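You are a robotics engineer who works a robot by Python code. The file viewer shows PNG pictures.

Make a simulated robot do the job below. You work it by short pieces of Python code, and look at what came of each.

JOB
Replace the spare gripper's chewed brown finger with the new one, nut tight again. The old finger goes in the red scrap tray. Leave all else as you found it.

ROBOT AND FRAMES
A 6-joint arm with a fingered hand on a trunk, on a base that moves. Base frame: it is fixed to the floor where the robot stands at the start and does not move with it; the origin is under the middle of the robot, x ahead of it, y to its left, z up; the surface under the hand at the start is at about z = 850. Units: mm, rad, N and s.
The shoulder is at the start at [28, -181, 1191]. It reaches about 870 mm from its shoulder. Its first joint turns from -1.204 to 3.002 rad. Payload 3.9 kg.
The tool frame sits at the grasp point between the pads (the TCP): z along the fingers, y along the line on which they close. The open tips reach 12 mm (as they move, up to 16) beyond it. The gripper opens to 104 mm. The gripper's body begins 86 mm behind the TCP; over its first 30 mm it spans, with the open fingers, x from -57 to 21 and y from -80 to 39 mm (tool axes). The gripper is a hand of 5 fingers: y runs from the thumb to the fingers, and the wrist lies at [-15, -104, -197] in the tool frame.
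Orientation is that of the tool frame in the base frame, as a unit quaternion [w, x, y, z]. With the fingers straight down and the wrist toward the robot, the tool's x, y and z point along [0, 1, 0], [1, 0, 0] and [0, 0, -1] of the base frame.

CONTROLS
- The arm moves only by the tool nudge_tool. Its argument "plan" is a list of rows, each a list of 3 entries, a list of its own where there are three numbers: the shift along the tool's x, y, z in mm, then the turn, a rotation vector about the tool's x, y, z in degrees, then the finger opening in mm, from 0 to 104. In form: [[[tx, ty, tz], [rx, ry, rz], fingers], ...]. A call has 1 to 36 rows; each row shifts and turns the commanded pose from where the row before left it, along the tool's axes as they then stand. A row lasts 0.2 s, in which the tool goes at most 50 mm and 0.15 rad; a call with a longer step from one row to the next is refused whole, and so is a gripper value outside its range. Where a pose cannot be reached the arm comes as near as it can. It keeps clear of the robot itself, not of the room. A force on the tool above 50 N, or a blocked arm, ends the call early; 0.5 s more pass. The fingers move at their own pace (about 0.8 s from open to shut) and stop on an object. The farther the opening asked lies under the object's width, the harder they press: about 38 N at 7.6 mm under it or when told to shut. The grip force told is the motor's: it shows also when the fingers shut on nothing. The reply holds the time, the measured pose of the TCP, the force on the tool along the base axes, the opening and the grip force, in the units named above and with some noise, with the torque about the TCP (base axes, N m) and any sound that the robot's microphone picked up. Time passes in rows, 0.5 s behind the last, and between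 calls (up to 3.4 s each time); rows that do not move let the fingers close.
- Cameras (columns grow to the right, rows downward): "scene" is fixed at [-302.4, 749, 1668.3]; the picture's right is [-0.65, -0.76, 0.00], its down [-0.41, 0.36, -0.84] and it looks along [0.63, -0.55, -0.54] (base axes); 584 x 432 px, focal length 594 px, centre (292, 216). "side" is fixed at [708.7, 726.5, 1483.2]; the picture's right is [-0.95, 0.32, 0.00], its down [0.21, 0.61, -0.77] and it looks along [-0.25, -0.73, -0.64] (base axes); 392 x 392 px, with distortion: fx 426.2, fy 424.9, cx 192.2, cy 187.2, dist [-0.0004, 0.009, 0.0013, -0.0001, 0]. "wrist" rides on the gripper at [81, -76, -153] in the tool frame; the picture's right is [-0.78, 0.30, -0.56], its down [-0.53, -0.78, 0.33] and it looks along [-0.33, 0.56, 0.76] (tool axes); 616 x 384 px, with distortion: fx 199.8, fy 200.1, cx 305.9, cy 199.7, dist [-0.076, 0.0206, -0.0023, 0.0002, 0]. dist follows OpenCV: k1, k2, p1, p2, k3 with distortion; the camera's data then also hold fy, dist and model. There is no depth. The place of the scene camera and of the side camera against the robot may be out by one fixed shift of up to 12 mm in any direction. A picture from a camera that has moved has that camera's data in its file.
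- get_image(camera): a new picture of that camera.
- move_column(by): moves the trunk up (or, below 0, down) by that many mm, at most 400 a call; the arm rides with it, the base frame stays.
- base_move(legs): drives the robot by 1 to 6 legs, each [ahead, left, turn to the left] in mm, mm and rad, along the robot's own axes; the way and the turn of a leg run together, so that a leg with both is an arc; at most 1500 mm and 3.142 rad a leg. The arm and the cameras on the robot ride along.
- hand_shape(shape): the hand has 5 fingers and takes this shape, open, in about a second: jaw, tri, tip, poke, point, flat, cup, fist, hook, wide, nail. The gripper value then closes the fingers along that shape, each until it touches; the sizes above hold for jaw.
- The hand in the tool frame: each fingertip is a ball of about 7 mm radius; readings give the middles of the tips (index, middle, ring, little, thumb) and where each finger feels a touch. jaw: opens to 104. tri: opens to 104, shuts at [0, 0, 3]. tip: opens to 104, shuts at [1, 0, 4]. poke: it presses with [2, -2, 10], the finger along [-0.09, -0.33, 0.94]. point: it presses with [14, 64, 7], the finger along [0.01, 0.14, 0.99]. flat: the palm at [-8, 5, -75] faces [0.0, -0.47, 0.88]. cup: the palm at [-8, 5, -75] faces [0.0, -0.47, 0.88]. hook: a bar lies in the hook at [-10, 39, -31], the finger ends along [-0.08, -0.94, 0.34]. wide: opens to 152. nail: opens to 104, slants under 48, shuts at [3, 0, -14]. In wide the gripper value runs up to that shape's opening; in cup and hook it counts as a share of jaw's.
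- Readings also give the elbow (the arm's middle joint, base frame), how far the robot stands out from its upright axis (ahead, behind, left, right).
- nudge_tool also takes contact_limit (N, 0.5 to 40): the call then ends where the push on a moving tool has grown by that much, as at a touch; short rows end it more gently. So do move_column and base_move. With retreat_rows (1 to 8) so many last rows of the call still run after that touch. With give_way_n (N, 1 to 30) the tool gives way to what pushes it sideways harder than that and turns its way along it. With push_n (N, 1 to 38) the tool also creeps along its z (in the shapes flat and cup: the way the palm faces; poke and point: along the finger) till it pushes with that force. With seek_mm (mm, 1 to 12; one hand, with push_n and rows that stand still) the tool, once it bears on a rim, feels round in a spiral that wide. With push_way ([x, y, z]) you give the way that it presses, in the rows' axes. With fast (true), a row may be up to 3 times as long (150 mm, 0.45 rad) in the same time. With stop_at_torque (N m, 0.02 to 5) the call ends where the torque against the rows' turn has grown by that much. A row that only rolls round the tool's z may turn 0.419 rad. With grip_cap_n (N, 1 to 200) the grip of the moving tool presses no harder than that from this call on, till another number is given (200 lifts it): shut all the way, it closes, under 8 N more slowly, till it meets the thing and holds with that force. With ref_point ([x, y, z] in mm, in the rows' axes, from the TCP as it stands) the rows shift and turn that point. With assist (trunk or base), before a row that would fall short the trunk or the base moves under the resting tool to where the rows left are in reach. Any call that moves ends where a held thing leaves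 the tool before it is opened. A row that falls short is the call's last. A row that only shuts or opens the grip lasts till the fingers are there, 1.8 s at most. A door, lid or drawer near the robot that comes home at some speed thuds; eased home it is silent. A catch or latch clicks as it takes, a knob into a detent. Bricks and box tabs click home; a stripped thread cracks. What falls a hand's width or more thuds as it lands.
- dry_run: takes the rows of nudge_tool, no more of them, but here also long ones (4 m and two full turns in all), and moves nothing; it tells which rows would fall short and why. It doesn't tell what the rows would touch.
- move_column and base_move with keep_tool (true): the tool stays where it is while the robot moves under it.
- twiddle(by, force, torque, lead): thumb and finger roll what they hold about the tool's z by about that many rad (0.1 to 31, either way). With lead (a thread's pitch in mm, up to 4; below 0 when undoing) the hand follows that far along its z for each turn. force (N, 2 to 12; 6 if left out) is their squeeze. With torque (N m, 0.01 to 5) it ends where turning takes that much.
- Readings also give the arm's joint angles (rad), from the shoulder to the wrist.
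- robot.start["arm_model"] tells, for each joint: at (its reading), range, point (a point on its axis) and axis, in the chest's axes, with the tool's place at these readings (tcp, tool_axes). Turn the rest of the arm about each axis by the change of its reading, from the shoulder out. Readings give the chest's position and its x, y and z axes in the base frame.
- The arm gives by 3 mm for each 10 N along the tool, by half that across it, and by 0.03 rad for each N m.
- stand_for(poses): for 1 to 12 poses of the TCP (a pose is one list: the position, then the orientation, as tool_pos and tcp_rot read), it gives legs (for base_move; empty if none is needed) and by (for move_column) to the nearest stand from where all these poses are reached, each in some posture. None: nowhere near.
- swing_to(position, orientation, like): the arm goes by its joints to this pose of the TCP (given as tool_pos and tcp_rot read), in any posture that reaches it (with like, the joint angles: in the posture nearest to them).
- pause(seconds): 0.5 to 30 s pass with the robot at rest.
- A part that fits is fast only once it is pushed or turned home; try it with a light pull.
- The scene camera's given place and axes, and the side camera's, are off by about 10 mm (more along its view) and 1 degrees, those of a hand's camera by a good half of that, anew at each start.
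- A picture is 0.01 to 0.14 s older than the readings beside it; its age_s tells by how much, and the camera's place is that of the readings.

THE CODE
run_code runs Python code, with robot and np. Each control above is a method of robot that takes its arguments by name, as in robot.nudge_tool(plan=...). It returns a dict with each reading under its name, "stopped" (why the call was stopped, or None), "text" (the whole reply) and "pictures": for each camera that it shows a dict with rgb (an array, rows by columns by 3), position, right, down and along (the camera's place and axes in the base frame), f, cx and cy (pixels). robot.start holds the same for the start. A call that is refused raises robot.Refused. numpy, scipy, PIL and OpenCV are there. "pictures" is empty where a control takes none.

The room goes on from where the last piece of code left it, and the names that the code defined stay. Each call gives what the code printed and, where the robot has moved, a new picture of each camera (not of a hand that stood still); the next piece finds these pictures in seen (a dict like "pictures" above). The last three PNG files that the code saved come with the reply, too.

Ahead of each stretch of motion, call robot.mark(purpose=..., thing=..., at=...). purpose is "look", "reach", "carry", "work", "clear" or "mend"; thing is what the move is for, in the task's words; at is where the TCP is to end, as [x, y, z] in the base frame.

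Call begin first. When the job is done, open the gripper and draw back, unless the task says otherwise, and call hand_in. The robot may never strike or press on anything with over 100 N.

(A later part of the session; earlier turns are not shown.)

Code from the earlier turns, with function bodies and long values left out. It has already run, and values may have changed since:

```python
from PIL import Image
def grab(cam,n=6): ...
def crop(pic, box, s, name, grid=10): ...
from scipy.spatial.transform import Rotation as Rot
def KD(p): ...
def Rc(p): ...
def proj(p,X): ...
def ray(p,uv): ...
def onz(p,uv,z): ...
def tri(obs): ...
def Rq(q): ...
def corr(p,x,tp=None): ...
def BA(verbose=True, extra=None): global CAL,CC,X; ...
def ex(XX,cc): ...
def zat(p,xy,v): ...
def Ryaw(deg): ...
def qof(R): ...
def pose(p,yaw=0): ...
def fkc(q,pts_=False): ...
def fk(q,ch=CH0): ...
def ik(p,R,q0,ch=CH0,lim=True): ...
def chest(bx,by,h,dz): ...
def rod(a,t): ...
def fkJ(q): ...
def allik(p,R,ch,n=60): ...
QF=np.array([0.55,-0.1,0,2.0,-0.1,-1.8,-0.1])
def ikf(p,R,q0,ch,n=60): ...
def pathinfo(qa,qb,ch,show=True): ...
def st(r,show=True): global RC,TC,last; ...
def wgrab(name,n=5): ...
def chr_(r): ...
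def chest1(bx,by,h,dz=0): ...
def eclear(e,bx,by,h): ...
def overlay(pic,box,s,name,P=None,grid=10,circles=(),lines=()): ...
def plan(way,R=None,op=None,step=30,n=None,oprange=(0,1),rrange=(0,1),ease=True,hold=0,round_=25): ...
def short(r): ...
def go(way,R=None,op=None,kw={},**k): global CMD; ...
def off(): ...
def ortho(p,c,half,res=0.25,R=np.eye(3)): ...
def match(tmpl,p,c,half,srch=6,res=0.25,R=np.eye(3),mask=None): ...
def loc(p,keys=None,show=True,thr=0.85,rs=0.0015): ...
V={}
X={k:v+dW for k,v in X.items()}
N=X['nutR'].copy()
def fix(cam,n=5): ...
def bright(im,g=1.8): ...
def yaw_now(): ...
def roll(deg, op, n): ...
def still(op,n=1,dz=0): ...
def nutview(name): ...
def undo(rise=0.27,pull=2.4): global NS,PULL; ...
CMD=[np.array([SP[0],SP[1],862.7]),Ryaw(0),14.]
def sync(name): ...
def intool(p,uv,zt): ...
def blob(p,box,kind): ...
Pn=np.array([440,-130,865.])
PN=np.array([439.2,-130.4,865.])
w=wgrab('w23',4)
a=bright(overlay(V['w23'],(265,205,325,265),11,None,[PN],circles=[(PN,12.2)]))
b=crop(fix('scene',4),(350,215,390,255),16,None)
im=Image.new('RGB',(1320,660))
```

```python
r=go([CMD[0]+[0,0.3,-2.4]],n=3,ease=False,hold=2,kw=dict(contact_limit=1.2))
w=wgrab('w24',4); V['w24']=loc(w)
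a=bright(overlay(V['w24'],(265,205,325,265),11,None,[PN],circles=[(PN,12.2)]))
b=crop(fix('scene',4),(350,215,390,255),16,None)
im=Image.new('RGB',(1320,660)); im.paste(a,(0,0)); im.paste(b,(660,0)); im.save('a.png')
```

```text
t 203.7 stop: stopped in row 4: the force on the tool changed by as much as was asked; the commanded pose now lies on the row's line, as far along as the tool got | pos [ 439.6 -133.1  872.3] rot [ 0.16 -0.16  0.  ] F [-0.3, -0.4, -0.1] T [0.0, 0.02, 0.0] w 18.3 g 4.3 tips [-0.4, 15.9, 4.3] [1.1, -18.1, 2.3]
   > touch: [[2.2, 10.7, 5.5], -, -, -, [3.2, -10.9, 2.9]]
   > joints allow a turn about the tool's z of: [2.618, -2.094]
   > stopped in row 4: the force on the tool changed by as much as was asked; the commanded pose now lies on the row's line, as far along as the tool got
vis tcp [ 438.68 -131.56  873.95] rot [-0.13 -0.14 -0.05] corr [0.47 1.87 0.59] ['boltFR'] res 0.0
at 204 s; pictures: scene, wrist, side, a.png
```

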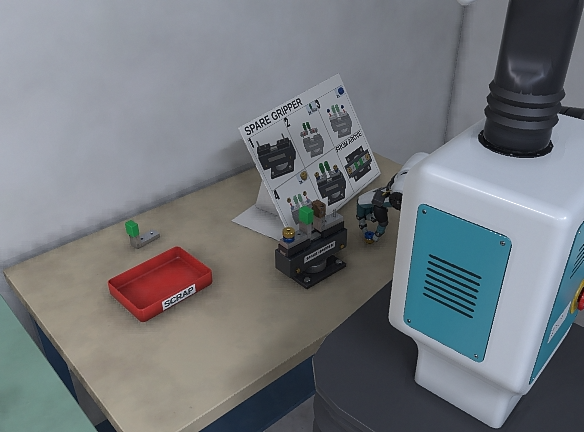

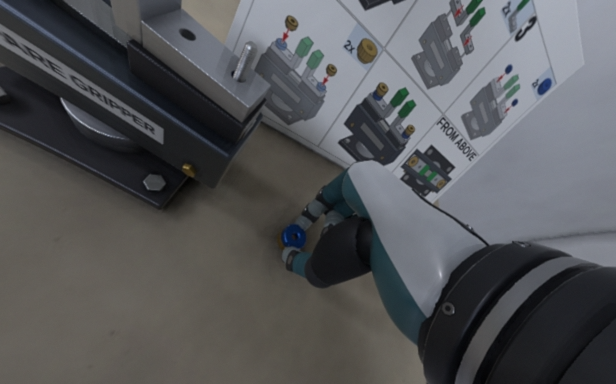

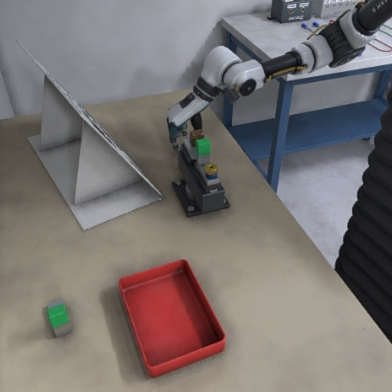

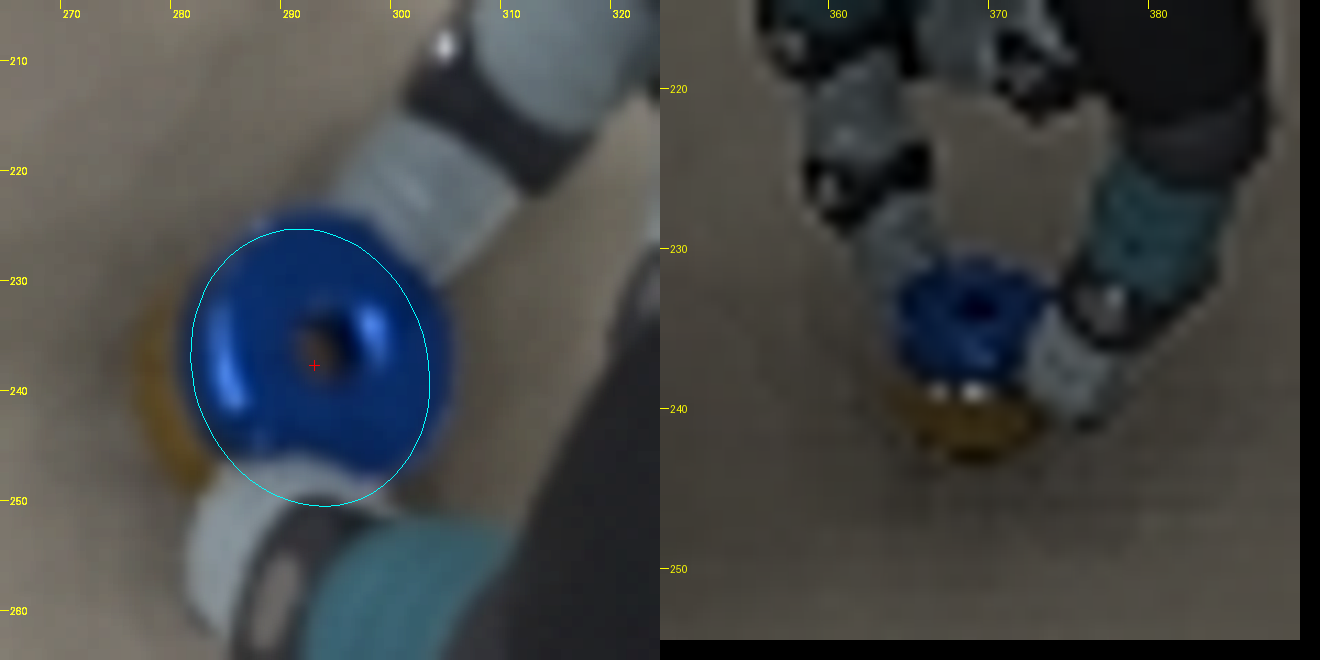

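```python
CMD=[np.array([438.8,-132.5,872.7]),Ryaw(0),14.]
robot.mark(purpose='clear',thing='blue washer',at=[439,-132,910])
r=go([CMD[0]],op=38,oprange=None,n=1)
V['w25']=loc(wgrab('w25',4)); STACKCMD=CMD[0].copy()
PAD=np.array([457.5,18.0])
robot.mark(purpose='reach',thing='chewed brown finger',at=[457.4,18,992])
r=go([[438.8,-132.5,905],[445,-110,1035],[457.3,18,1040],[457.3,18,1024]],op=42,step=34,round_=40)
V['w26']=loc(wgrab('w26',4))
im=Image.new('RGB',(1500,800)); im.paste(bright(crop(V['w25'],(260,200,330,280),10,None)),(0,0)); im.paste(bright(overlay(V['w26'],(260,200,340,280),10,None,[[457.5,18,1010]])),(700,0)); im.save('a.png')
crop(fix('scene',4),(300,170,390,255),12,'b.png')
```

```text
t 205.2 stop: None | pos [ 440.  -132.3  873.3] rot [ 0.16 -0.16  0.  ] F [0.1, -0.3, -0.1] T [-0.01, 0.02, -0.02] w 37.8 g 0.0 tips [0.2, 26.0, 3.8] [0.4, -26.7, 2.5]
   > mean force: [0.1, 0.21, -0.1]
   > joints allow a turn about the tool's z of: [2.618, -2.094]
vis tcp [ 438.74 -132.24  873.38] rot [-0.02 -0.05 -0.03] corr [0.34 0.65 0.29] ['boltFR'] res 0.0
t 208.4 stop: None | pos [ 459.2   18.1 1025. ] rot [0. 0. 0.] F [0.5, 0.6, 0.2] T [-0.02, 0.02, 0.0] w 39.7 g 0.0 tips [0.0, 27.0, 3.8] [0.6, -28.8, 4.1]
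   > joints allow a turn about the tool's z of: [1.396, -1.571]
vis tcp [ 458.44   16.92 1022.68] rot [-0.13  0.04 -0.06] corr [ 1.02 -0.27 -2.33] ['nutL', 'boltFL', 'boltFR', 'pinL'] res 0.37
at 208 s; pictures: scene, wrist, side, a.png, b.png
```

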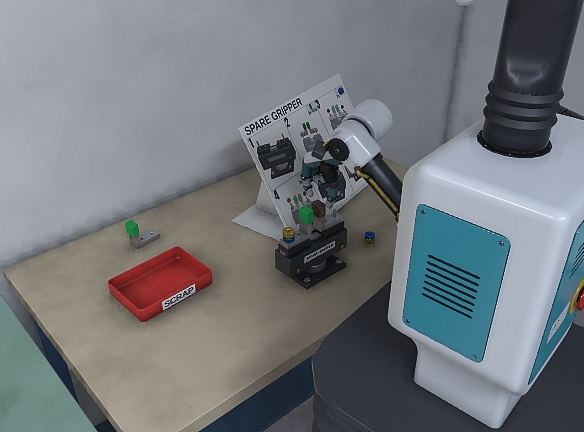

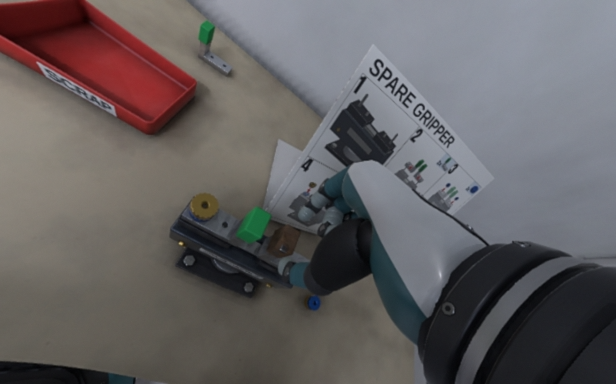

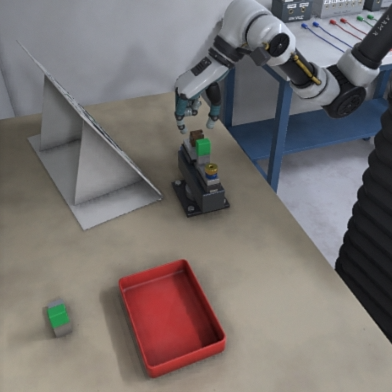

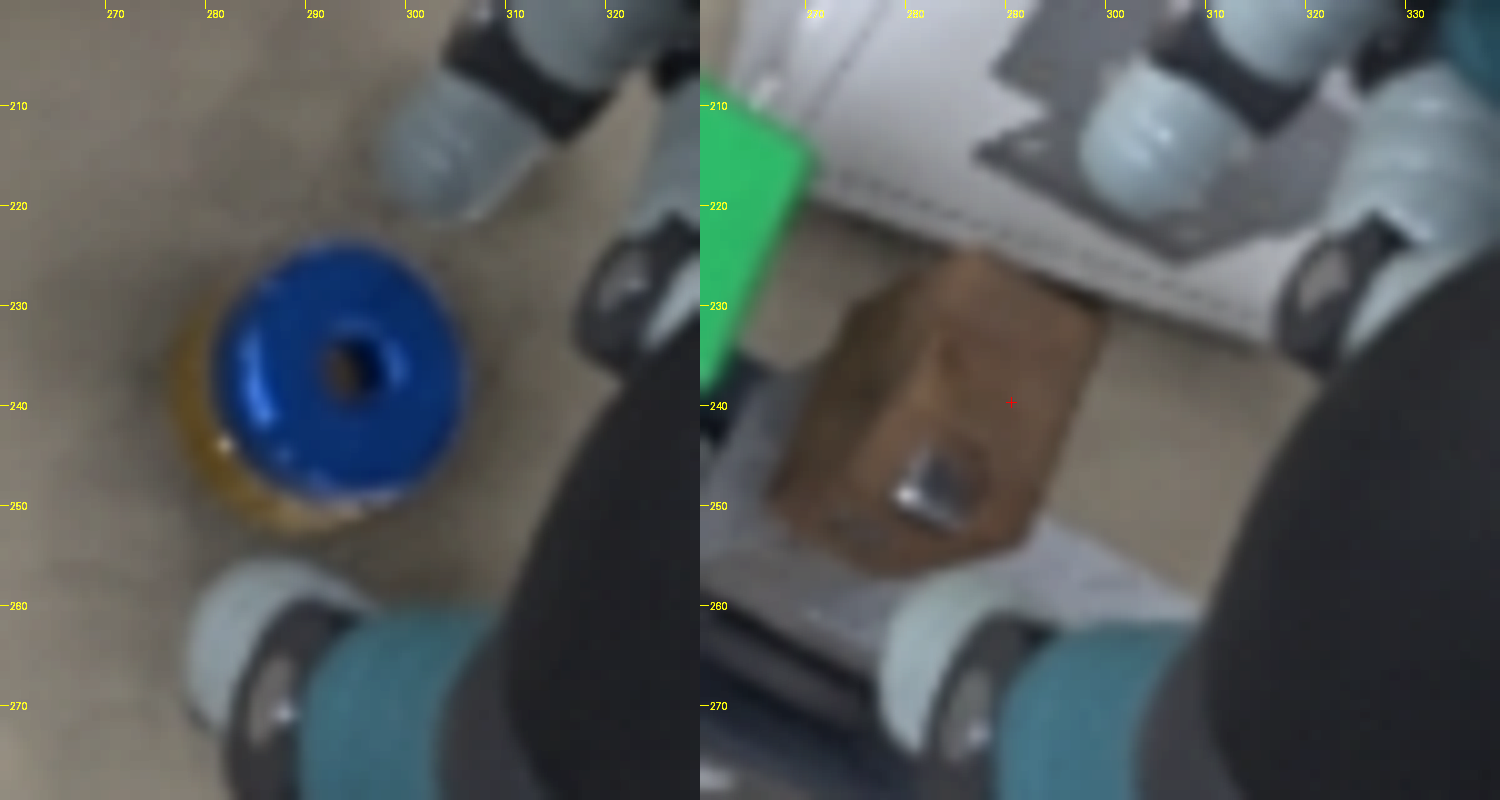

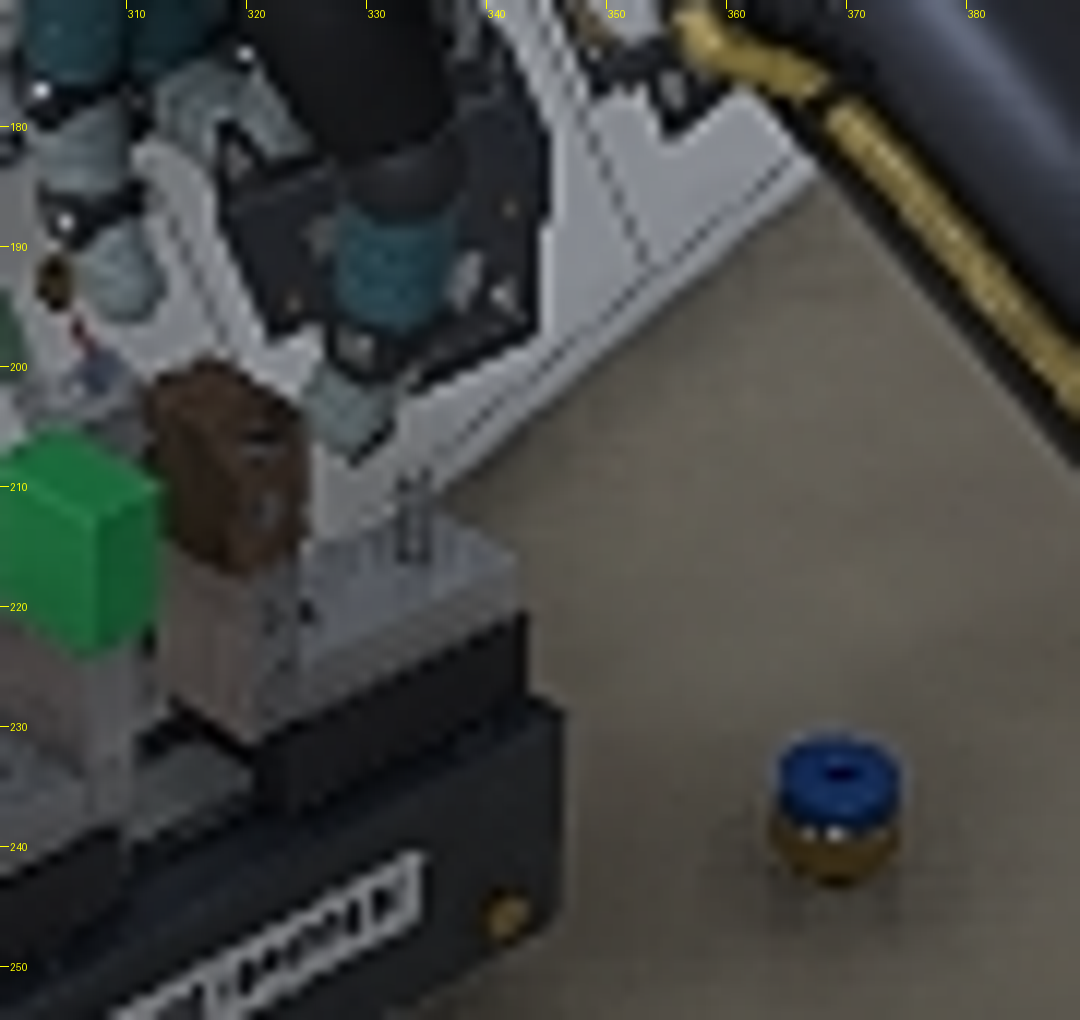

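```python
CMD[0]=np.array([458.6,17.5,1024.2])
r=go([[457.5,19.0,992]],step=12,op=40)
V['w27']=loc(wgrab('w27',4))
r=go([CMD[0]],op=0,oprange=None,n=1,hold=2,kw=dict(grip_cap_n=30))
V['w28']=loc(wgrab('w28',5))
im=Image.new('RGB',(1500,750)); im.paste(bright(crop(V['w27'],(240,190,340,290),7.5,None)),(0,0)); im.paste(bright(crop(V['w28'],(240,190,340,290),7.5,None)),(750,0)); im.save('a.png')
S6=fix('scene',5);D6=fix('side',5)
im=Image.new('RGB',(1500,750)); im.paste(bright(crop(S6,(298,185,348,235),15,None),1.3),(0,0)); im.paste(bright(crop(D6,(172,115,222,165),15,None),1.3),(750,0)); im.save('b.png')
```

```text
t 209.8 stop: None | pos [455.8  19.  991.7] rot [ 0.08 -0.08  0.  ] F [-0.6, 0.2, -0.4] T [-0.03, -0.02, 0.0] w 39.5 g 0.0 tips [0.0, 27.0, 3.8] [0.4, -28.2, 3.2]
   > joints allow a turn about the tool's z of: [1.571, -1.745]
vis tcp [456.25  18.83 989.68] rot [-0.04  0.   -0.06] corr [ 1.24 -0.87 -3.27] ['nutL', 'boltFL', 'boltFR', 'pinL'] res 0.34
t 211.8 stop: None | pos [456.2  18.9 991.4] rot [ 0.16 -0.16  0.  ] F [1.5, -0.4, -0.1] T [-0.01, -0.02, -0.03] w 19.0 g 30.2 tips [-0.4, 16.0, 3.3] [0.0, -18.5, 3.3]
   > mean force: [0.51, -0.1, 0.14]
   > touch: [[0.2, 12.9, 4.0], -, -, -, [0.6, -14.5, 3.6]]
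   > joints allow a turn about the tool's z of: [1.571, -1.745]
vis tcp [456.57  18.75 989.6 ] rot [-0.05 -0.04 -0.05] corr [ 1.23 -0.85 -3.11] ['nutL', 'boltFL', 'boltFR', 'pinL'] res 0.32
at 212 s; pictures: scene, wrist, side, a.png, b.png
```

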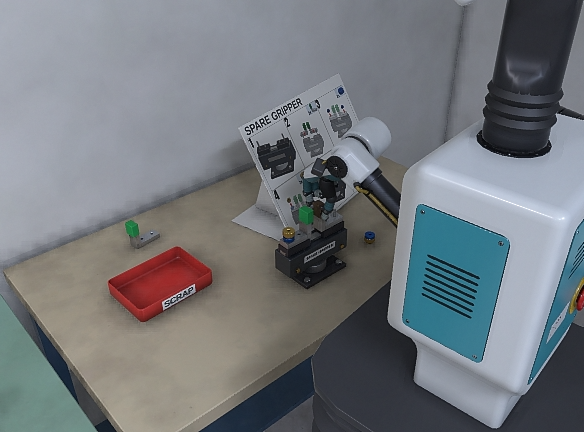

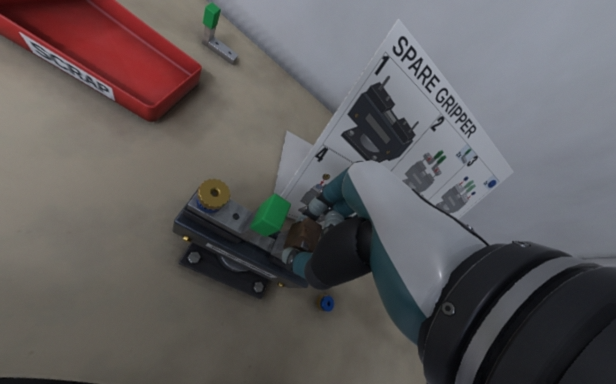

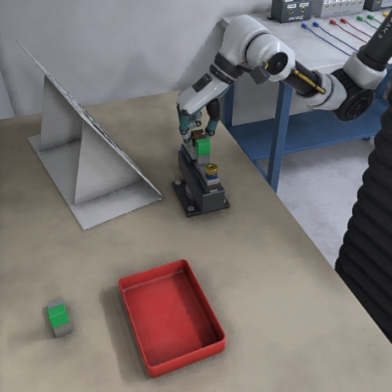

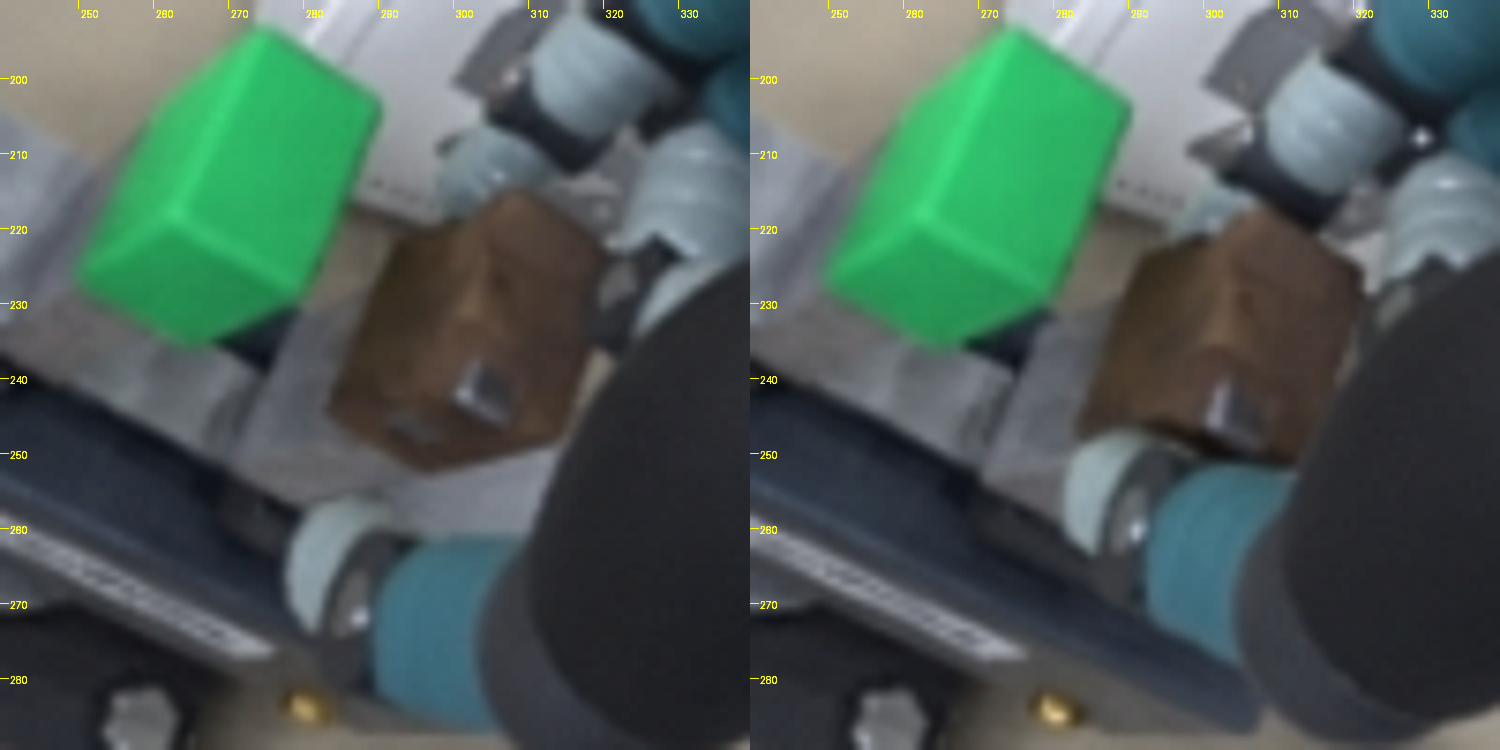

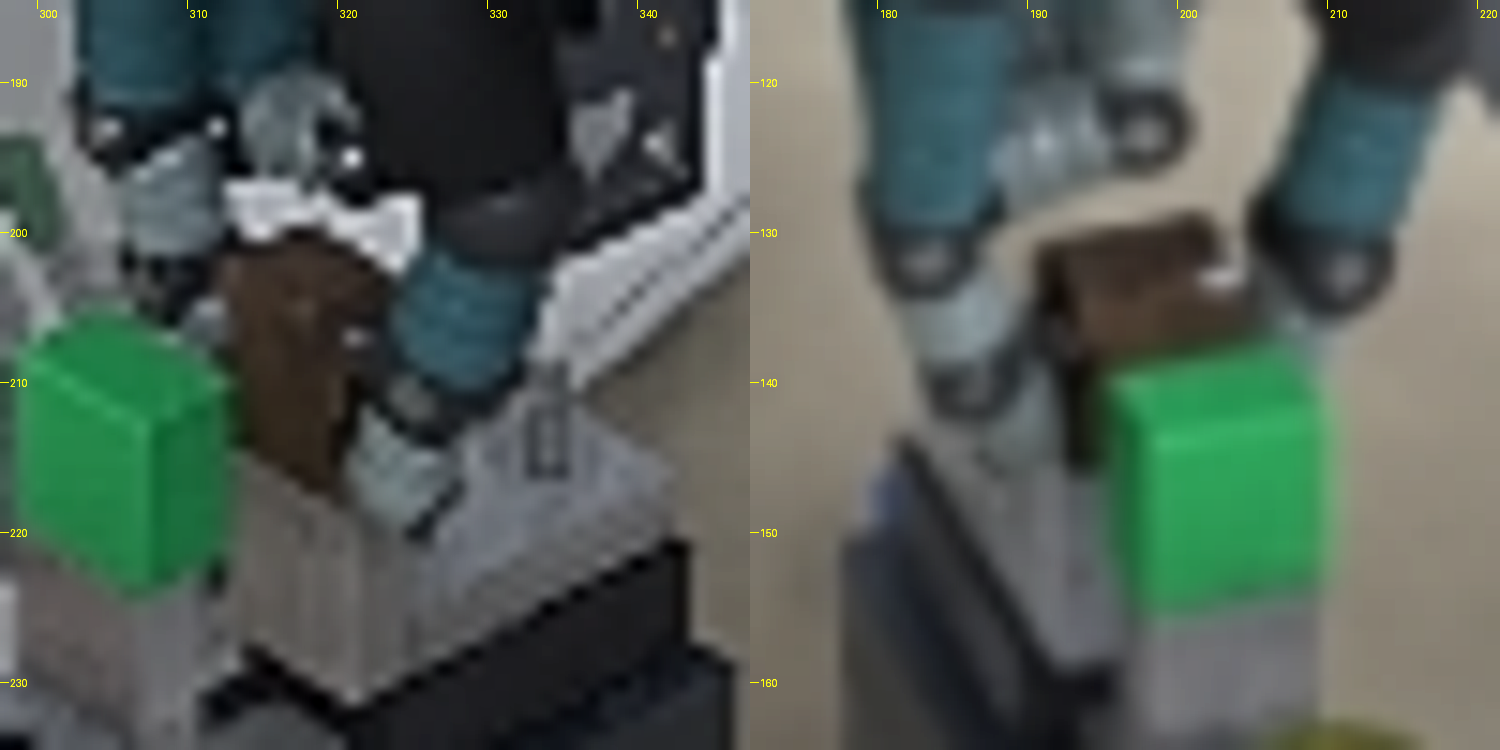

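```python
GF=CMD[0].copy()
robot.mark(purpose='carry',thing='chewed brown finger',at=[605,325,897])
r=go([CMD[0]+[0.4,0,36]],step=6,kw=dict(contact_limit=8))
V['w29']=loc(wgrab('w29',5))
im=Image.new('RGB',(1500,750)); im.paste(bright(crop(V['w28'],(240,190,340,290),7.5,None)),(0,0)); im.paste(bright(crop(V['w29'],(240,190,340,290),7.5,None)),(750,0)); im.save('a.png')
S7=fix('scene',5);D7=fix('side',5)
im=Image.new('RGB',(1500,750)); im.paste(bright(crop(S7,(298,180,348,230),15,None),1.3),(0,0)); im.paste(bright(crop(D7,(172,110,222,160),15,None),1.3),(750,0)); im.save('b.png')
```

```text
t 214.2 stop: None | pos [ 458.5   19.7 1027.6] rot [ 0.08 -0.08  0.  ] F [-0.6, -0.6, -0.1] T [0.01, 0.01, 0.02] w 19.0 g 29.9 tips [-0.4, 16.0, 3.3] [0.0, -18.5, 3.3]
   > touch: [[-0.8, 13.6, 3.8], -, -, -, [1.1, -14.2, 2.6]]
   > joints allow a turn about the tool's z of: [1.396, -1.571]
vis tcp [ 457.26   18.38 1026.16] rot [ 0.01 -0.03  0.01] corr [ 0.08 -1.25 -2.57] ['nutL', 'boltFL', 'boltFR', 'pinL'] res 0.36
at 214 s; pictures: scene, wrist, side, a.png, b.png
```

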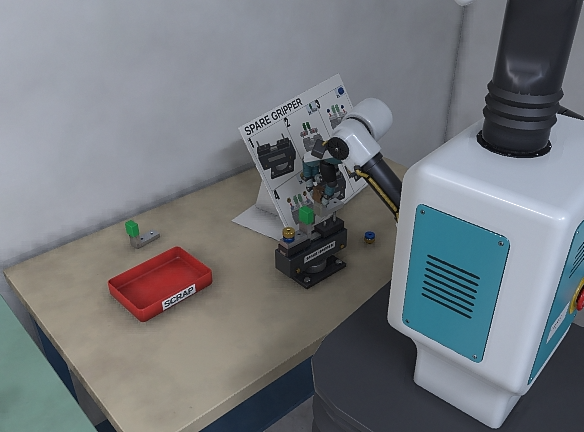

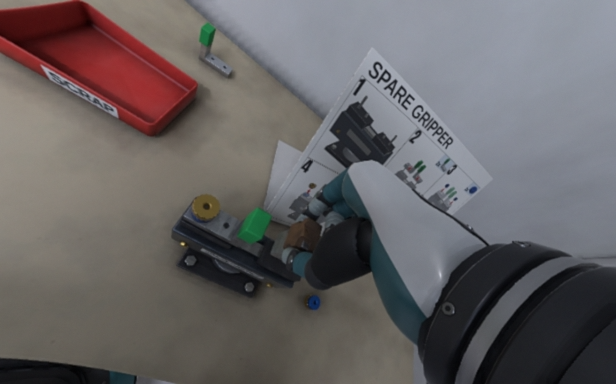

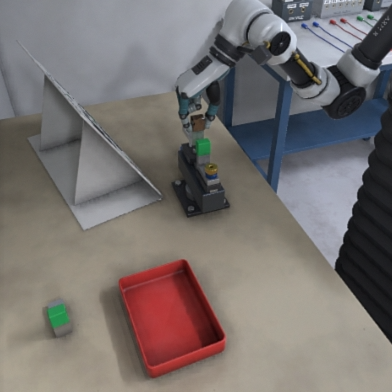

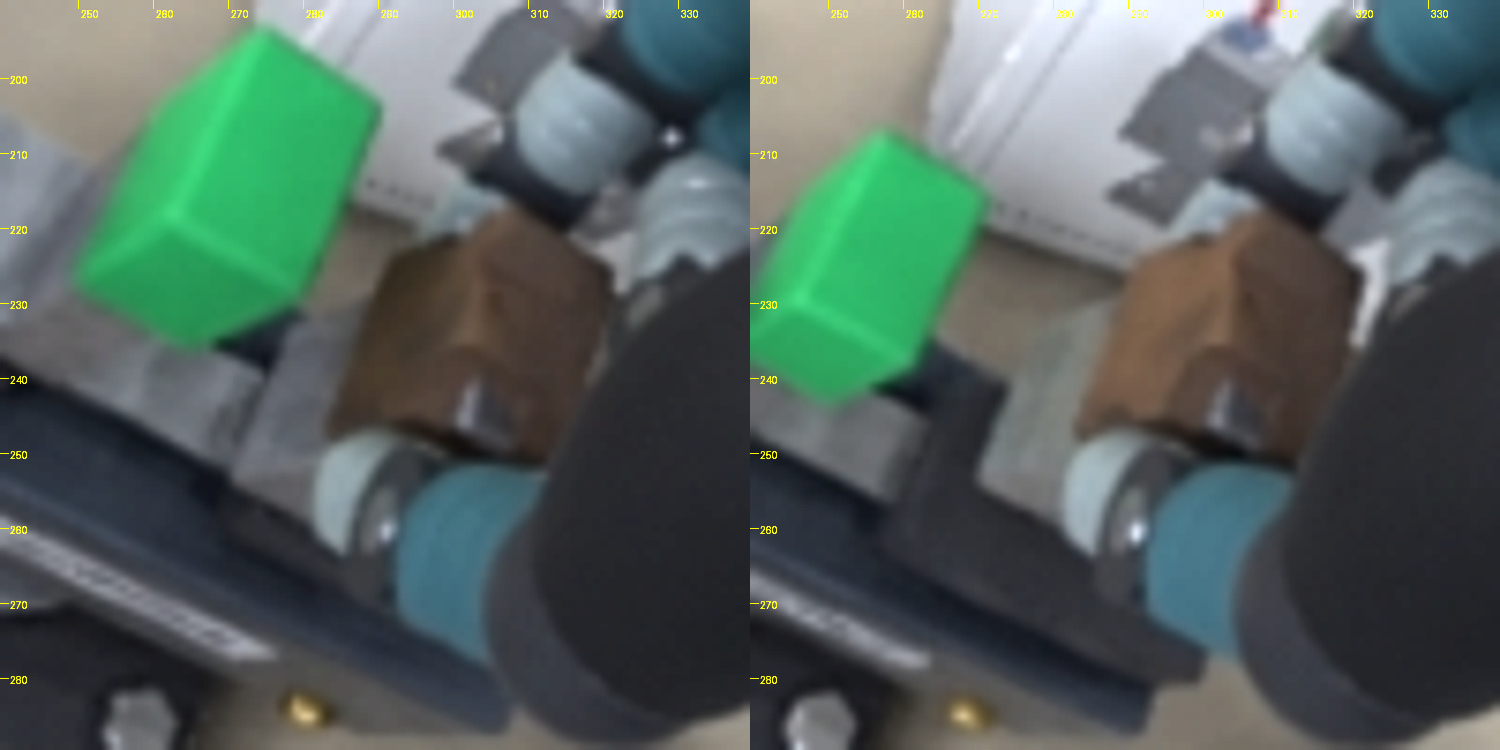

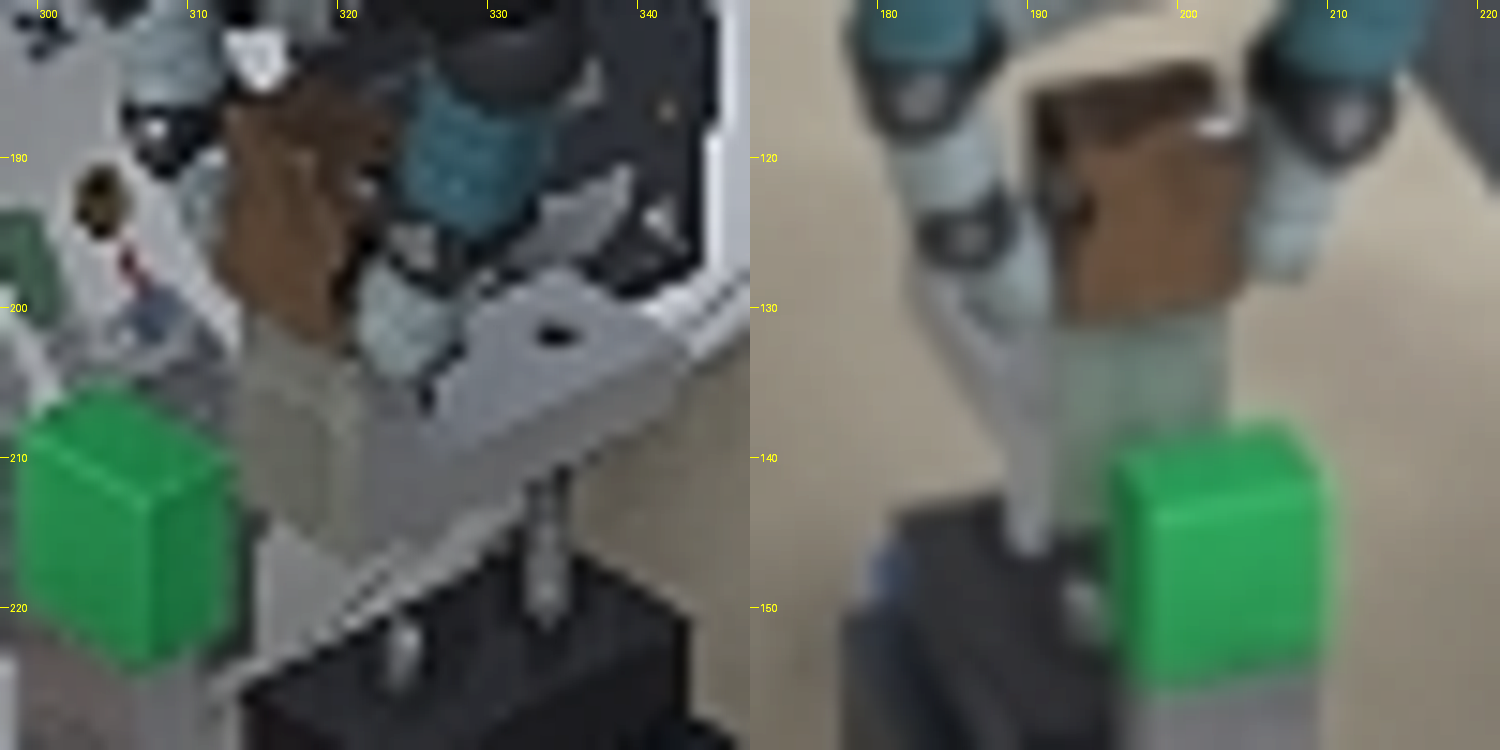

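```python
TRAY=np.mean([X[k] for k in ['trayA','trayB','trayC','trayD']],0); print(TRAY,X['newTop'],X['hole1'],X['hole2'])
print(last['chest position'],last['robot x, y, heading'],last['joint angles'])
NP=np.array([X['newTop'][0],X['newTop'][1],895.])
for s in [(20,250,28),(40,250,25),(40,250,30),(50,250,28),(30,250,35),(40,270,28),(20,250,40)]:
    for dz in (0,-60):
        print(s,dz,'column front',round(s[0]+88*np.cos(np.radians(s[2]))+77*np.sin(np.radians(s[2]))+80))
        for p,y in [(NP,7),(NP+[0,0,45],7),((612,335,897),7),((612,300,960),7)]:
            o=ikf(p,Ryaw(y),QF,chest1(*s,dz)); print('    ',np.round(p),*o[:4],'clear',eclear(o[2],*s))
```

```text
[612.11 324.02 881.67] [784.79 294.09 913.07] [788.49 274.28 857.86] [792.07 246.32 857.91]
[-69.6, 246.4, 1335.9] [-41.5, 250.4, 0.142] [0.225, 0.284, 0.0, 2.115, 0.176, -1.689, 0.25]
(20, 250, 28) 0 column front 214
     [785. 294. 895.] [ 1.14  0.09  0.    0.01 -0.25 -0.55  0.47] -9 [ 389.  210. 1192.] 0.055 clear 175
     [785. 294. 940.] [ 0.97  0.09  0.    0.53 -0.17 -0.89  0.37] 0.49 [ 382.  204. 1175.] 0.193 clear 169
     [612 335 897] [ 0.38 -0.15  0.    1.4  -0.39 -1.19  0.41] 0.25 [ 222.  209. 1044.] 0.489 clear 9
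     [612 300 960] [ 0.39 -0.09  0.    1.62 -0.31 -1.4   0.33] 0.31 [ 234.  192. 1043.] 0.512 clear 25
(20, 250, 28) -60 column front 214
     [785. 294. 895.] [ 0.96  0.09  0.    0.6  -0.16 -0.95  0.36] 0.5 [ 380.  202. 1111.] 0.23 clear 167
     [785. 294. 940.] [ 0.96  0.1   0.    0.75 -0.14 -1.1   0.33] 0.5 [ 381.  201. 1111.] 0.3 clear 168
     [612 335 897] [ 0.43 -0.16  0.    1.53 -0.39 -1.36  0.35] 0.24 [232. 220. 992.] 0.516 clear 18
     [612 300 960] [ 0.47 -0.09  0.    1.71 -0.31 -1.57  0.29] 0.31 [254. 206. 997.] 0.5 clear 41
(40, 250, 25) 0 column front 232
     [785. 294. 895.] [ 0.97  0.03  0.    0.37 -0.24 -0.73  0.43] 0.34 [ 391.  205. 1174.] 0.118 clear 159
     [785. 294. 940.] [ 0.9   0.03  0.    0.66 -0.2  -0.95  0.36] 0.43 [ 381.  200. 1156.] 0.266 clear 149
     [612 335 897] [ 0.35 -0.23  0.    1.43 -0.45 -1.18  0.37] 0.17 [ 219.  219. 1045.] 0.479 clear -13
     [612 300 960] [ 0.37 -0.19  0.    1.64 -0.37 -1.39  0.27] 0.22 [ 231.  207. 1044.] 0.504 clear -1
(40, 250, 25) -60 column front 232
     [785. 294. 895.] [ 0.9   0.03  0.    0.72 -0.19 -1.    0.35] 0.43 [ 380.  200. 1095.] 0.293 clear 148
     [785. 294. 940.] [ 0.91  0.03  0.    0.84 -0.17 -1.14  0.32] 0.43 [ 383.  200. 1099.] 0.35 clear 151
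     [612 335 897] [ 0.41 -0.26  0.    1.55 -0.45 -1.34  0.3 ] 0.14 [228. 233. 994.] 0.506 clear -3
     [612 300 960] [ 0.45 -0.2   0.    1.73 -0.38 -1.56  0.22] 0.2 [250. 222. 998.] 0.492 clear 18
(40, 250, 30) 0 column front 235
     [785. 294. 895.] [ 0.83  0.11  0.    0.64 -0.16 -0.87  0.41] 0.52 [ 384.  197. 1136.] 0.26 clear 151
     [785. 294. 940.] [ 0.81  0.12  0.    0.83 -0.14 -1.03  0.37] 0.52 [ 382.  193. 1131.] 0.35 clear 150
     [612 335 897] [ 0.31 -0.14  0.    1.51 -0.4  -1.22  0.43] 0.26 [ 226.  204. 1034.] 0.491 clear -5
     [612 300 960] [ 0.32 -0.08  0.    1.72 -0.31 -1.44  0.35] 0.32 [ 240.  187. 1033.] 0.495 clear 14
(40, 250, 30) -60 column front 235
     [785. 294. 895.] [ 0.81  0.12  0.    0.88 -0.13 -1.08  0.36] 0.52 [ 382.  193. 1072.] 0.369 clear 150
     [785. 294. 940.] [ 0.83  0.13  0.    0.98 -0.12 -1.21  0.34] 0.53 [ 387.  194. 1078.] 0.41 clear 155
     [612 335 897] [ 0.37 -0.16  0.    1.63 -0.4  -1.4   0.36] 0.24 [237. 217. 982.] 0.506 clear 3
     [612 300 960] [ 0.41 -0.08  0.    1.81 -0.32 -1.61  0.3 ] 0.32 [262. 203. 986.] 0.472 clear 30
(50, 250, 28) 0 column front 244
     [785. 294. 895.] [ 0.81  0.07  0.    0.68 -0.19 -0.88  0.4 ] 0.47 [ 384.  196. 1131.] 0.281 clear 142
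     [785. 294. 940.] [ 0.8   0.08  0.    0.85 -0.16 -1.04  0.37] 0.48 [ 382.  194. 1128.] 0.365 clear 140
     [612 335 897] [ 0.3  -0.2   0.    1.51 -0.43 -1.21  0.39] 0.2 [ 223.  212. 1036.] 0.485 clear -20
     [612 300 960] [ 0.32 -0.14  0.    1.72 -0.35 -1.43  0.31] 0.26 [ 237.  198. 1035.] 0.493 clear -3
(50, 250, 28) -60 column front 244
     [785. 294. 895.] [ 0.8   0.08  0.    0.9  -0.16 -1.09  0.36] 0.48 [ 383.  194. 1069.] 0.384 clear 141
     [785. 294. 940.] [ 0.83  0.08  0.    1.   -0.15 -1.22  0.33] 0.48 [ 388.  195. 1075.] 0.424 clear 146
     [612 335 897] [ 0.36 -0.22  0.    1.63 -0.44 -1.38  0.33] 0.18 [234. 226. 985.] 0.502 clear -10
     [612 300 960] [ 0.41 -0.15  0.    1.81 -0.37 -1.6   0.26] 0.25 [258. 214. 988.] 0.472 clear 15
(30, 250, 35) 0 column front 226
     [785. 294. 895.] [ 0.77  0.21  0.    0.72 -0.1  -0.9   0.42] 0.61 [ 383.  193. 1126.] 0.294 clear 161
     [785. 294. 940.] [ 0.76  0.23  0.    0.89 -0.07 -1.06  0.4 ] 0.63 [ 383.  187. 1123.] 0.372 clear 162
     [612 335 897] [ 0.28 -0.03  0.    1.55 -0.33 -1.26  0.5 ] 0.37 [ 235.  185. 1027.] 0.501 clear 23
     [612 300 960] [ 0.28  0.06  0.    1.77 -0.23 -1.47  0.44] 0.46 [ 252.  161. 1028.] 0.484 clear 50
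(30, 250, 35) -60 column front 226
     [785. 294. 895.] [ 0.76  0.23  0.    0.94 -0.07 -1.11  0.39] 0.63 [ 384.  186. 1064.] 0.388 clear 163
     [785. 294. 940.] [ 0.79  0.24  0.    1.04 -0.05 -1.23  0.37] 0.64 [ 390.  186. 1071.] 0.422 clear 169
     [612 335 897] [ 0.34 -0.03  0.    1.68 -0.32 -1.43  0.44] 0.37 [248. 196. 974.] 0.505 clear 30
     [612 300 960] [ 0.37  0.07  0.    1.86 -0.22 -1.65  0.4 ] 0.36 [275. 176. 980.] 0.448 clear 63
(40, 270, 28) 0 column front 234
     [785. 294. 895.] [ 0.83  0.11  0.    0.64 -0.14 -0.86  0.37] 0.51 [ 382.  207. 1137.] 0.258 clear 151
     [785. 294. 940.] [ 0.81  0.12  0.    0.83 -0.12 -1.03  0.34] 0.52 [ 379.  203. 1132.] 0.349 clear 149
     [612 335 897] [ 0.3  -0.14  0.    1.52 -0.37 -1.22  0.38] 0.26 [ 222.  215. 1032.] 0.492 clear -6
     [612 300 960] [ 0.32 -0.07  0.    1.74 -0.29 -1.44  0.32] 0.33 [ 238.  197. 1032.] 0.493 clear 16
(40, 270, 28) -60 column front 234
     [785. 294. 895.] [ 0.81  0.12  0.    0.88 -0.11 -1.08  0.33] 0.52 [ 380.  203. 1073.] 0.369 clear 150
     [785. 294. 940.] [ 0.84  0.12  0.    0.98 -0.1  -1.21  0.31] 0.53 [ 385.  203. 1079.] 0.41 clear 155
     [612 335 897] [ 0.36 -0.16  0.    1.65 -0.37 -1.4   0.32] 0.24 [234. 228. 981.] 0.504 clear 2
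     [612 300 960] [ 0.41 -0.08  0.    1.82 -0.29 -1.61  0.27] 0.33 [261. 212. 985.] 0.467 clear 32
(20, 250, 40) 0 column front 217
     [785. 294. 895.] [ 0.71  0.31  0.    0.79 -0.03 -0.93  0.45] 0.72 [ 384.  187. 1118.] 0.318 clear 174
     [785. 294. 940.] [ 0.7   0.34  0.    0.95 -0.   -1.08  0.43] 0.74 [ 385.  179. 1118.] 0.384 clear 177
     [612 335 897] [ 0.24  0.09  0.    1.59 -0.25 -1.29  0.58] 0.49 [ 245.  164. 1024.] 0.505 clear 57
     [612 300 960] [ 0.23  0.21  0.    1.81 -0.14 -1.49  0.56] 0.51 [ 266.  132. 1028.] 0.46 clear 93
(20, 250, 40) -60 column front 217
     [785. 294. 895.] [ 0.71  0.34  0.    0.99  0.01 -1.13  0.43] 0.74 [ 387.  178. 1059.] 0.398 clear 180
     [785. 294. 940.] [ 0.73  0.36  0.    1.09  0.02 -1.25  0.41] 0.75 [ 394.  176. 1067.] 0.423 clear 187
     [612 335 897] [ 0.3   0.1   0.    1.72 -0.23 -1.47  0.53] 0.51 [261. 172. 971.] 0.493 clear 65
     [612 300 960] [ 0.32  0.23  0.    1.9  -0.11 -1.67  0.52] 0.34 [291. 143. 980.] 0.408 clear 106
at 214 s; pictures: none, as the robot has not moved
```

```python
for s in [(15,250,43),(10,250,46),(15,255,45)]:
    print(s,'column front',round(s[0]+88*np.cos(np.radians(s[2]))+77*np.sin(np.radians(s[2]))+80))
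    for p,y in [(NP,7),(NP+[0,0,45],7),((620,315,897),7),((620,315,897),20),((620,315,960),20),((700,305,960),10)]:
        o=ikf(p,Ryaw(y),QF,chest1(*s,0)); print('    ',np.round(p),y,*o[:4],'clear',eclear(o[2],*s))
b0=np.array([-41.5,250.4]);h0=np.degrees(0.142)
for tcp in [(470,19,1065),(500,19,1065)]:
    rel=Rot.from_euler('z',-h0,degrees=True).apply(np.r_[np.array(tcp[:2])-b0,0])
    print([ (Rot.from_euler('z',h0+(45-h0)*u,degrees=True).apply(rel)[:2]+b0+u*(np.array([12,252])-b0)).round(0).tolist() for u in np.linspace(0,1,6)])
    o=ikf(tcp,Ryaw(0),QF,chest1(*b0,h0)); print(*o)
```

```text
(15, 250, 43) column front 212
     [785. 294. 895.] 7 [ 0.67  0.38  0.    0.83  0.02 -0.94  0.47] 0.78 [ 385.  182. 1114.] 0.333 clear 183
     [785. 294. 940.] 7 [ 0.66  0.4   0.    0.99  0.05 -1.09  0.46] 0.81 [ 387.  173. 1115.] 0.39 clear 188
     [620 315 897] 7 [ 0.18  0.23  0.    1.64 -0.15 -1.3   0.65] 0.63 [ 261.  129. 1025.] 0.5 clear 100
     [620 315 897] 20 [ 0.15  0.31  0.    1.68  0.04 -1.24  0.45] 0.71 [ 269.  104. 1029.] 0.49 clear 123
     [620 315 960] 20 [ 0.2   0.35  0.    1.82  0.09 -1.43  0.45] 0.58 [ 289.  103. 1038.] 0.435 clear 138
     [700 305 960] 10 [ 0.4   0.39  0.    1.5   0.05 -1.34  0.53] 0.66 [ 337.  133. 1066.] 0.5 clear 158
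(10, 250, 46) column front 207
     [785. 294. 895.] 7 [ 0.62  0.44  0.    0.87  0.07 -0.96  0.5 ] 0.83 [ 386.  176. 1111.] 0.342 clear 193
     [785. 294. 940.] 7 [ 0.61  0.48  0.    1.02  0.1  -1.1   0.49] 0.88 [ 389.  165. 1113.] 0.391 clear 199
     [620 315 897] 7 [ 0.14  0.32  0.    1.67 -0.1  -1.3   0.72] 0.7 [ 270.  113. 1029.] 0.491 clear 125
     [620 315 897] 20 [ 0.1   0.39  0.    1.71  0.09 -1.23  0.53] 0.78 [ 279.   87. 1035.] 0.477 clear 150
     [620 315 960] 20 [ 0.14  0.46  0.    1.85  0.15 -1.41  0.55] 0.6 [ 301.   81. 1047.] 0.406 clear 170
     [700 305 960] 10 [ 0.34  0.48  0.    1.53  0.11 -1.34  0.59] 0.67 [ 344.  118. 1070.] 0.475 clear 180
(15, 255, 45) column front 212
     [785. 294. 895.] 7 [ 0.61  0.43  0.    0.9   0.06 -0.97  0.49] 0.83 [ 386.  176. 1107.] 0.358 clear 189
     [785. 294. 940.] 7 [ 0.6   0.46  0.    1.05  0.09 -1.11  0.49] 0.86 [ 390.  166. 1110.] 0.404 clear 196
     [620 315 897] 7 [ 0.13  0.3   0.    1.68 -0.11 -1.31  0.7 ] 0.7 [ 268.  116. 1027.] 0.49 clear 120
     [620 315 897] 20 [ 0.1   0.37  0.    1.72  0.08 -1.23  0.51] 0.77 [ 277.   91. 1033.] 0.476 clear 144
     [620 315 960] 20 [ 0.14  0.44  0.    1.86  0.14 -1.42  0.53] 0.59 [ 299.   85. 1044.] 0.406 clear 164
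     [700 305 960] 10 [ 0.34  0.46  0.    1.54  0.1  -1.35  0.58] 0.66 [ 343.  121. 1067.] 0.478 clear 174
[[470.0, 19.0], [506.0, 87.0], [533.0, 157.0], [552.0, 230.0], [560.0, 302.0], [560.0, 374.0]]
[ 0.34  0.3   0.    2.09  0.21 -1.78  0.25] 0.23 [ 139.   -4. 1048.] 0.308 -1.0
[[500.0, 19.0], [536.0, 91.0], [562.0, 165.0], [579.0, 241.0], [587.0, 317.0], [584.0, 392.0]]
[ 0.42  0.27  0.    1.97  0.18 -1.74  0.21] 0.27 [ 161.    7. 1057.] 0.361 -1.0
at 214 s; pictures: none, as the robot has not moved
```

```python
CMD[0]=np.array([457.9,19.0,1027.8])
r=go([[458,19,1050],[475,19,1066]],step=20,round_=15)
r=st(robot.base_move(legs=[[52.5,-23.3,float(np.radians(43)-0.142)]]),False); short(r); print(r['robot x, y, heading'],r['elbow'],r['joint angles'])
V['w30']=wgrab('w30',4)
overlay(V['w30'],(0,0,616,384),2,'a.png',[X[k] for k in ['trayA','trayB','trayC','trayD','newTop','hole1','hole2']],50)
```

```text
t 215.5 stop: None | pos [ 474.6   20.  1064.4] rot [ 0.08 -0.08  0.  ] F [-0.1, 0.2, -1.6] T [-0.02, -0.04, -0.01] w 19.0 g 29.8 tips [-0.4, 16.0, 3.3] [0.0, -18.5, 3.3]
   > touch: [[-0.3, 12.6, 4.3], -, -, -, [0.9, -13.7, 2.9]]
   > joints allow a turn about the tool's z of: [1.222, -1.571]
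t 218.1 stop: None | pos [ 572.4  363.9 1065.1] rot [ 0.08  0.08 35.49] F [-0.1, 0.3, -0.2] T [0.04, 0.02, 0.0] w 18.7 g 29.8 tips [-0.4, 16.0, 3.3] [0.3, -17.8, 1.9]
   > touch: [[-0.4, 13.3, 4.9], -, -, -, [-0.2, -14.3, 1.8]]
[13.1, 255.8, 0.762] [311.0, 156.6, 1049.8] [0.353, 0.286, 0.0, 2.087, 0.192, -1.789, 0.237]
at 218 s; pictures: scene, wrist, side, a.png
```

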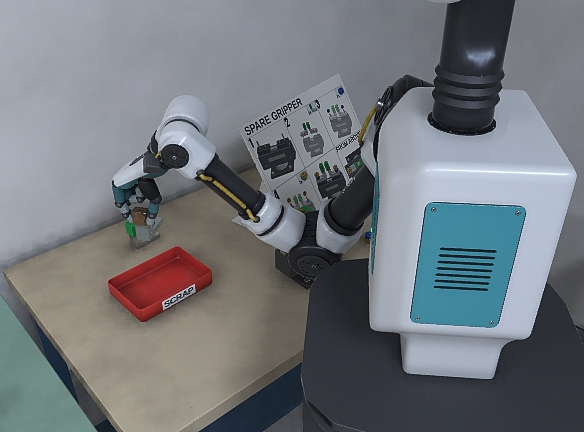

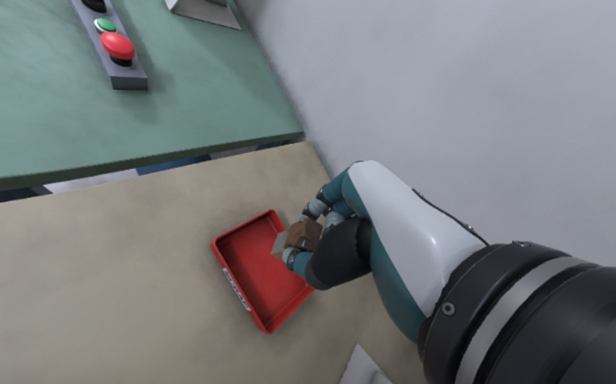

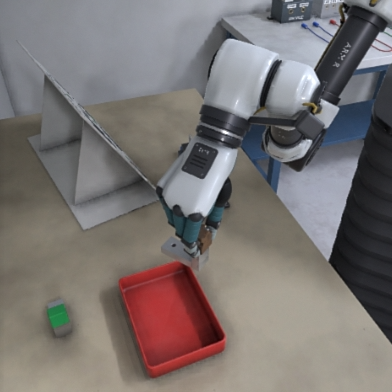

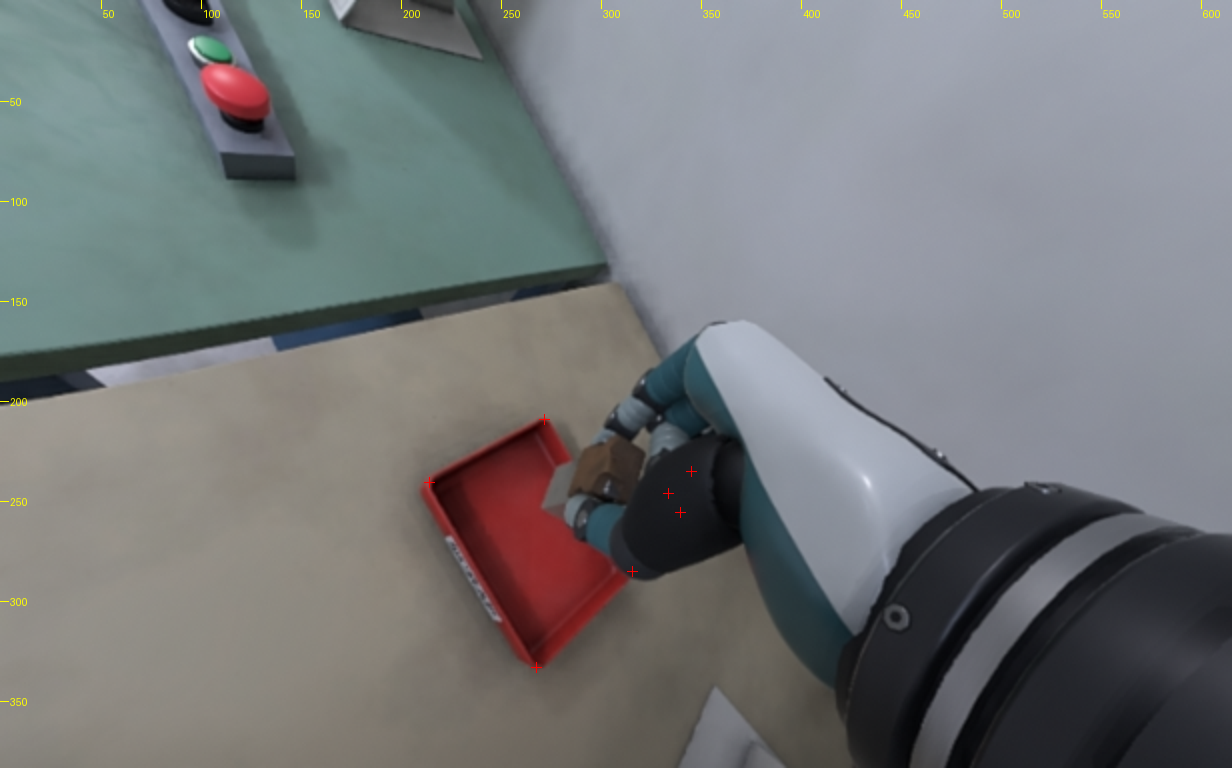

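```python
CMD=[TC.copy(),Ryaw(35.5),0.]
r=go([[614,340,985],[614,338,906]],R=Ryaw(12),step=32,round_=50)
r=go([[614,338,891]],step=2.5,ease=False,kw=dict(contact_limit=2.5))
V['w31']=wgrab('w31',4)
S8=fix('scene',4)
crop(S8,(100,205,220,330),8,'a.png')
```

```text
t 220.0 stop: None | pos [613.  338.3 905.8] rot [ 0.08  0.08 11.86] F [0.5, 0.8, -1.8] T [0.01, 0.0, 0.0] w 18.7 g 30.3 tips [-0.4, 16.0, 3.3] [0.3, -17.8, 1.9]
   > touch: [[-0.1, 12.6, 4.5], -, -, -, [-0.6, -13.7, 2.3]]
   > joints allow a turn about the tool's z of: [1.92, -2.618]
t 221.7 stop: stopped in row 6: the force on the tool changed by as much as was asked; the commanded pose now lies on the row's line, as far along as the tool got | pos [613.2 337.4 898.6] rot [ 0.08  0.08 11.86] F [0.0, -0.3, -0.5] T [0.03, -0.02, -0.02] w 18.9 g 29.8 tips [-0.4, 16.0, 3.3] [0.3, -17.8, 1.9]
   > touch: [[0.4, 13.3, 4.4], -, -, -, [0.4, -13.5, 2.1]]
   > joints allow a turn about the tool's z of: [2.269, -2.618]
   > stopped in row 6: the force on the tool changed by as much as was asked; the commanded pose now lies on the row's line, as far along as the tool got
at 222 s; pictures: scene, wrist, side, a.png
```

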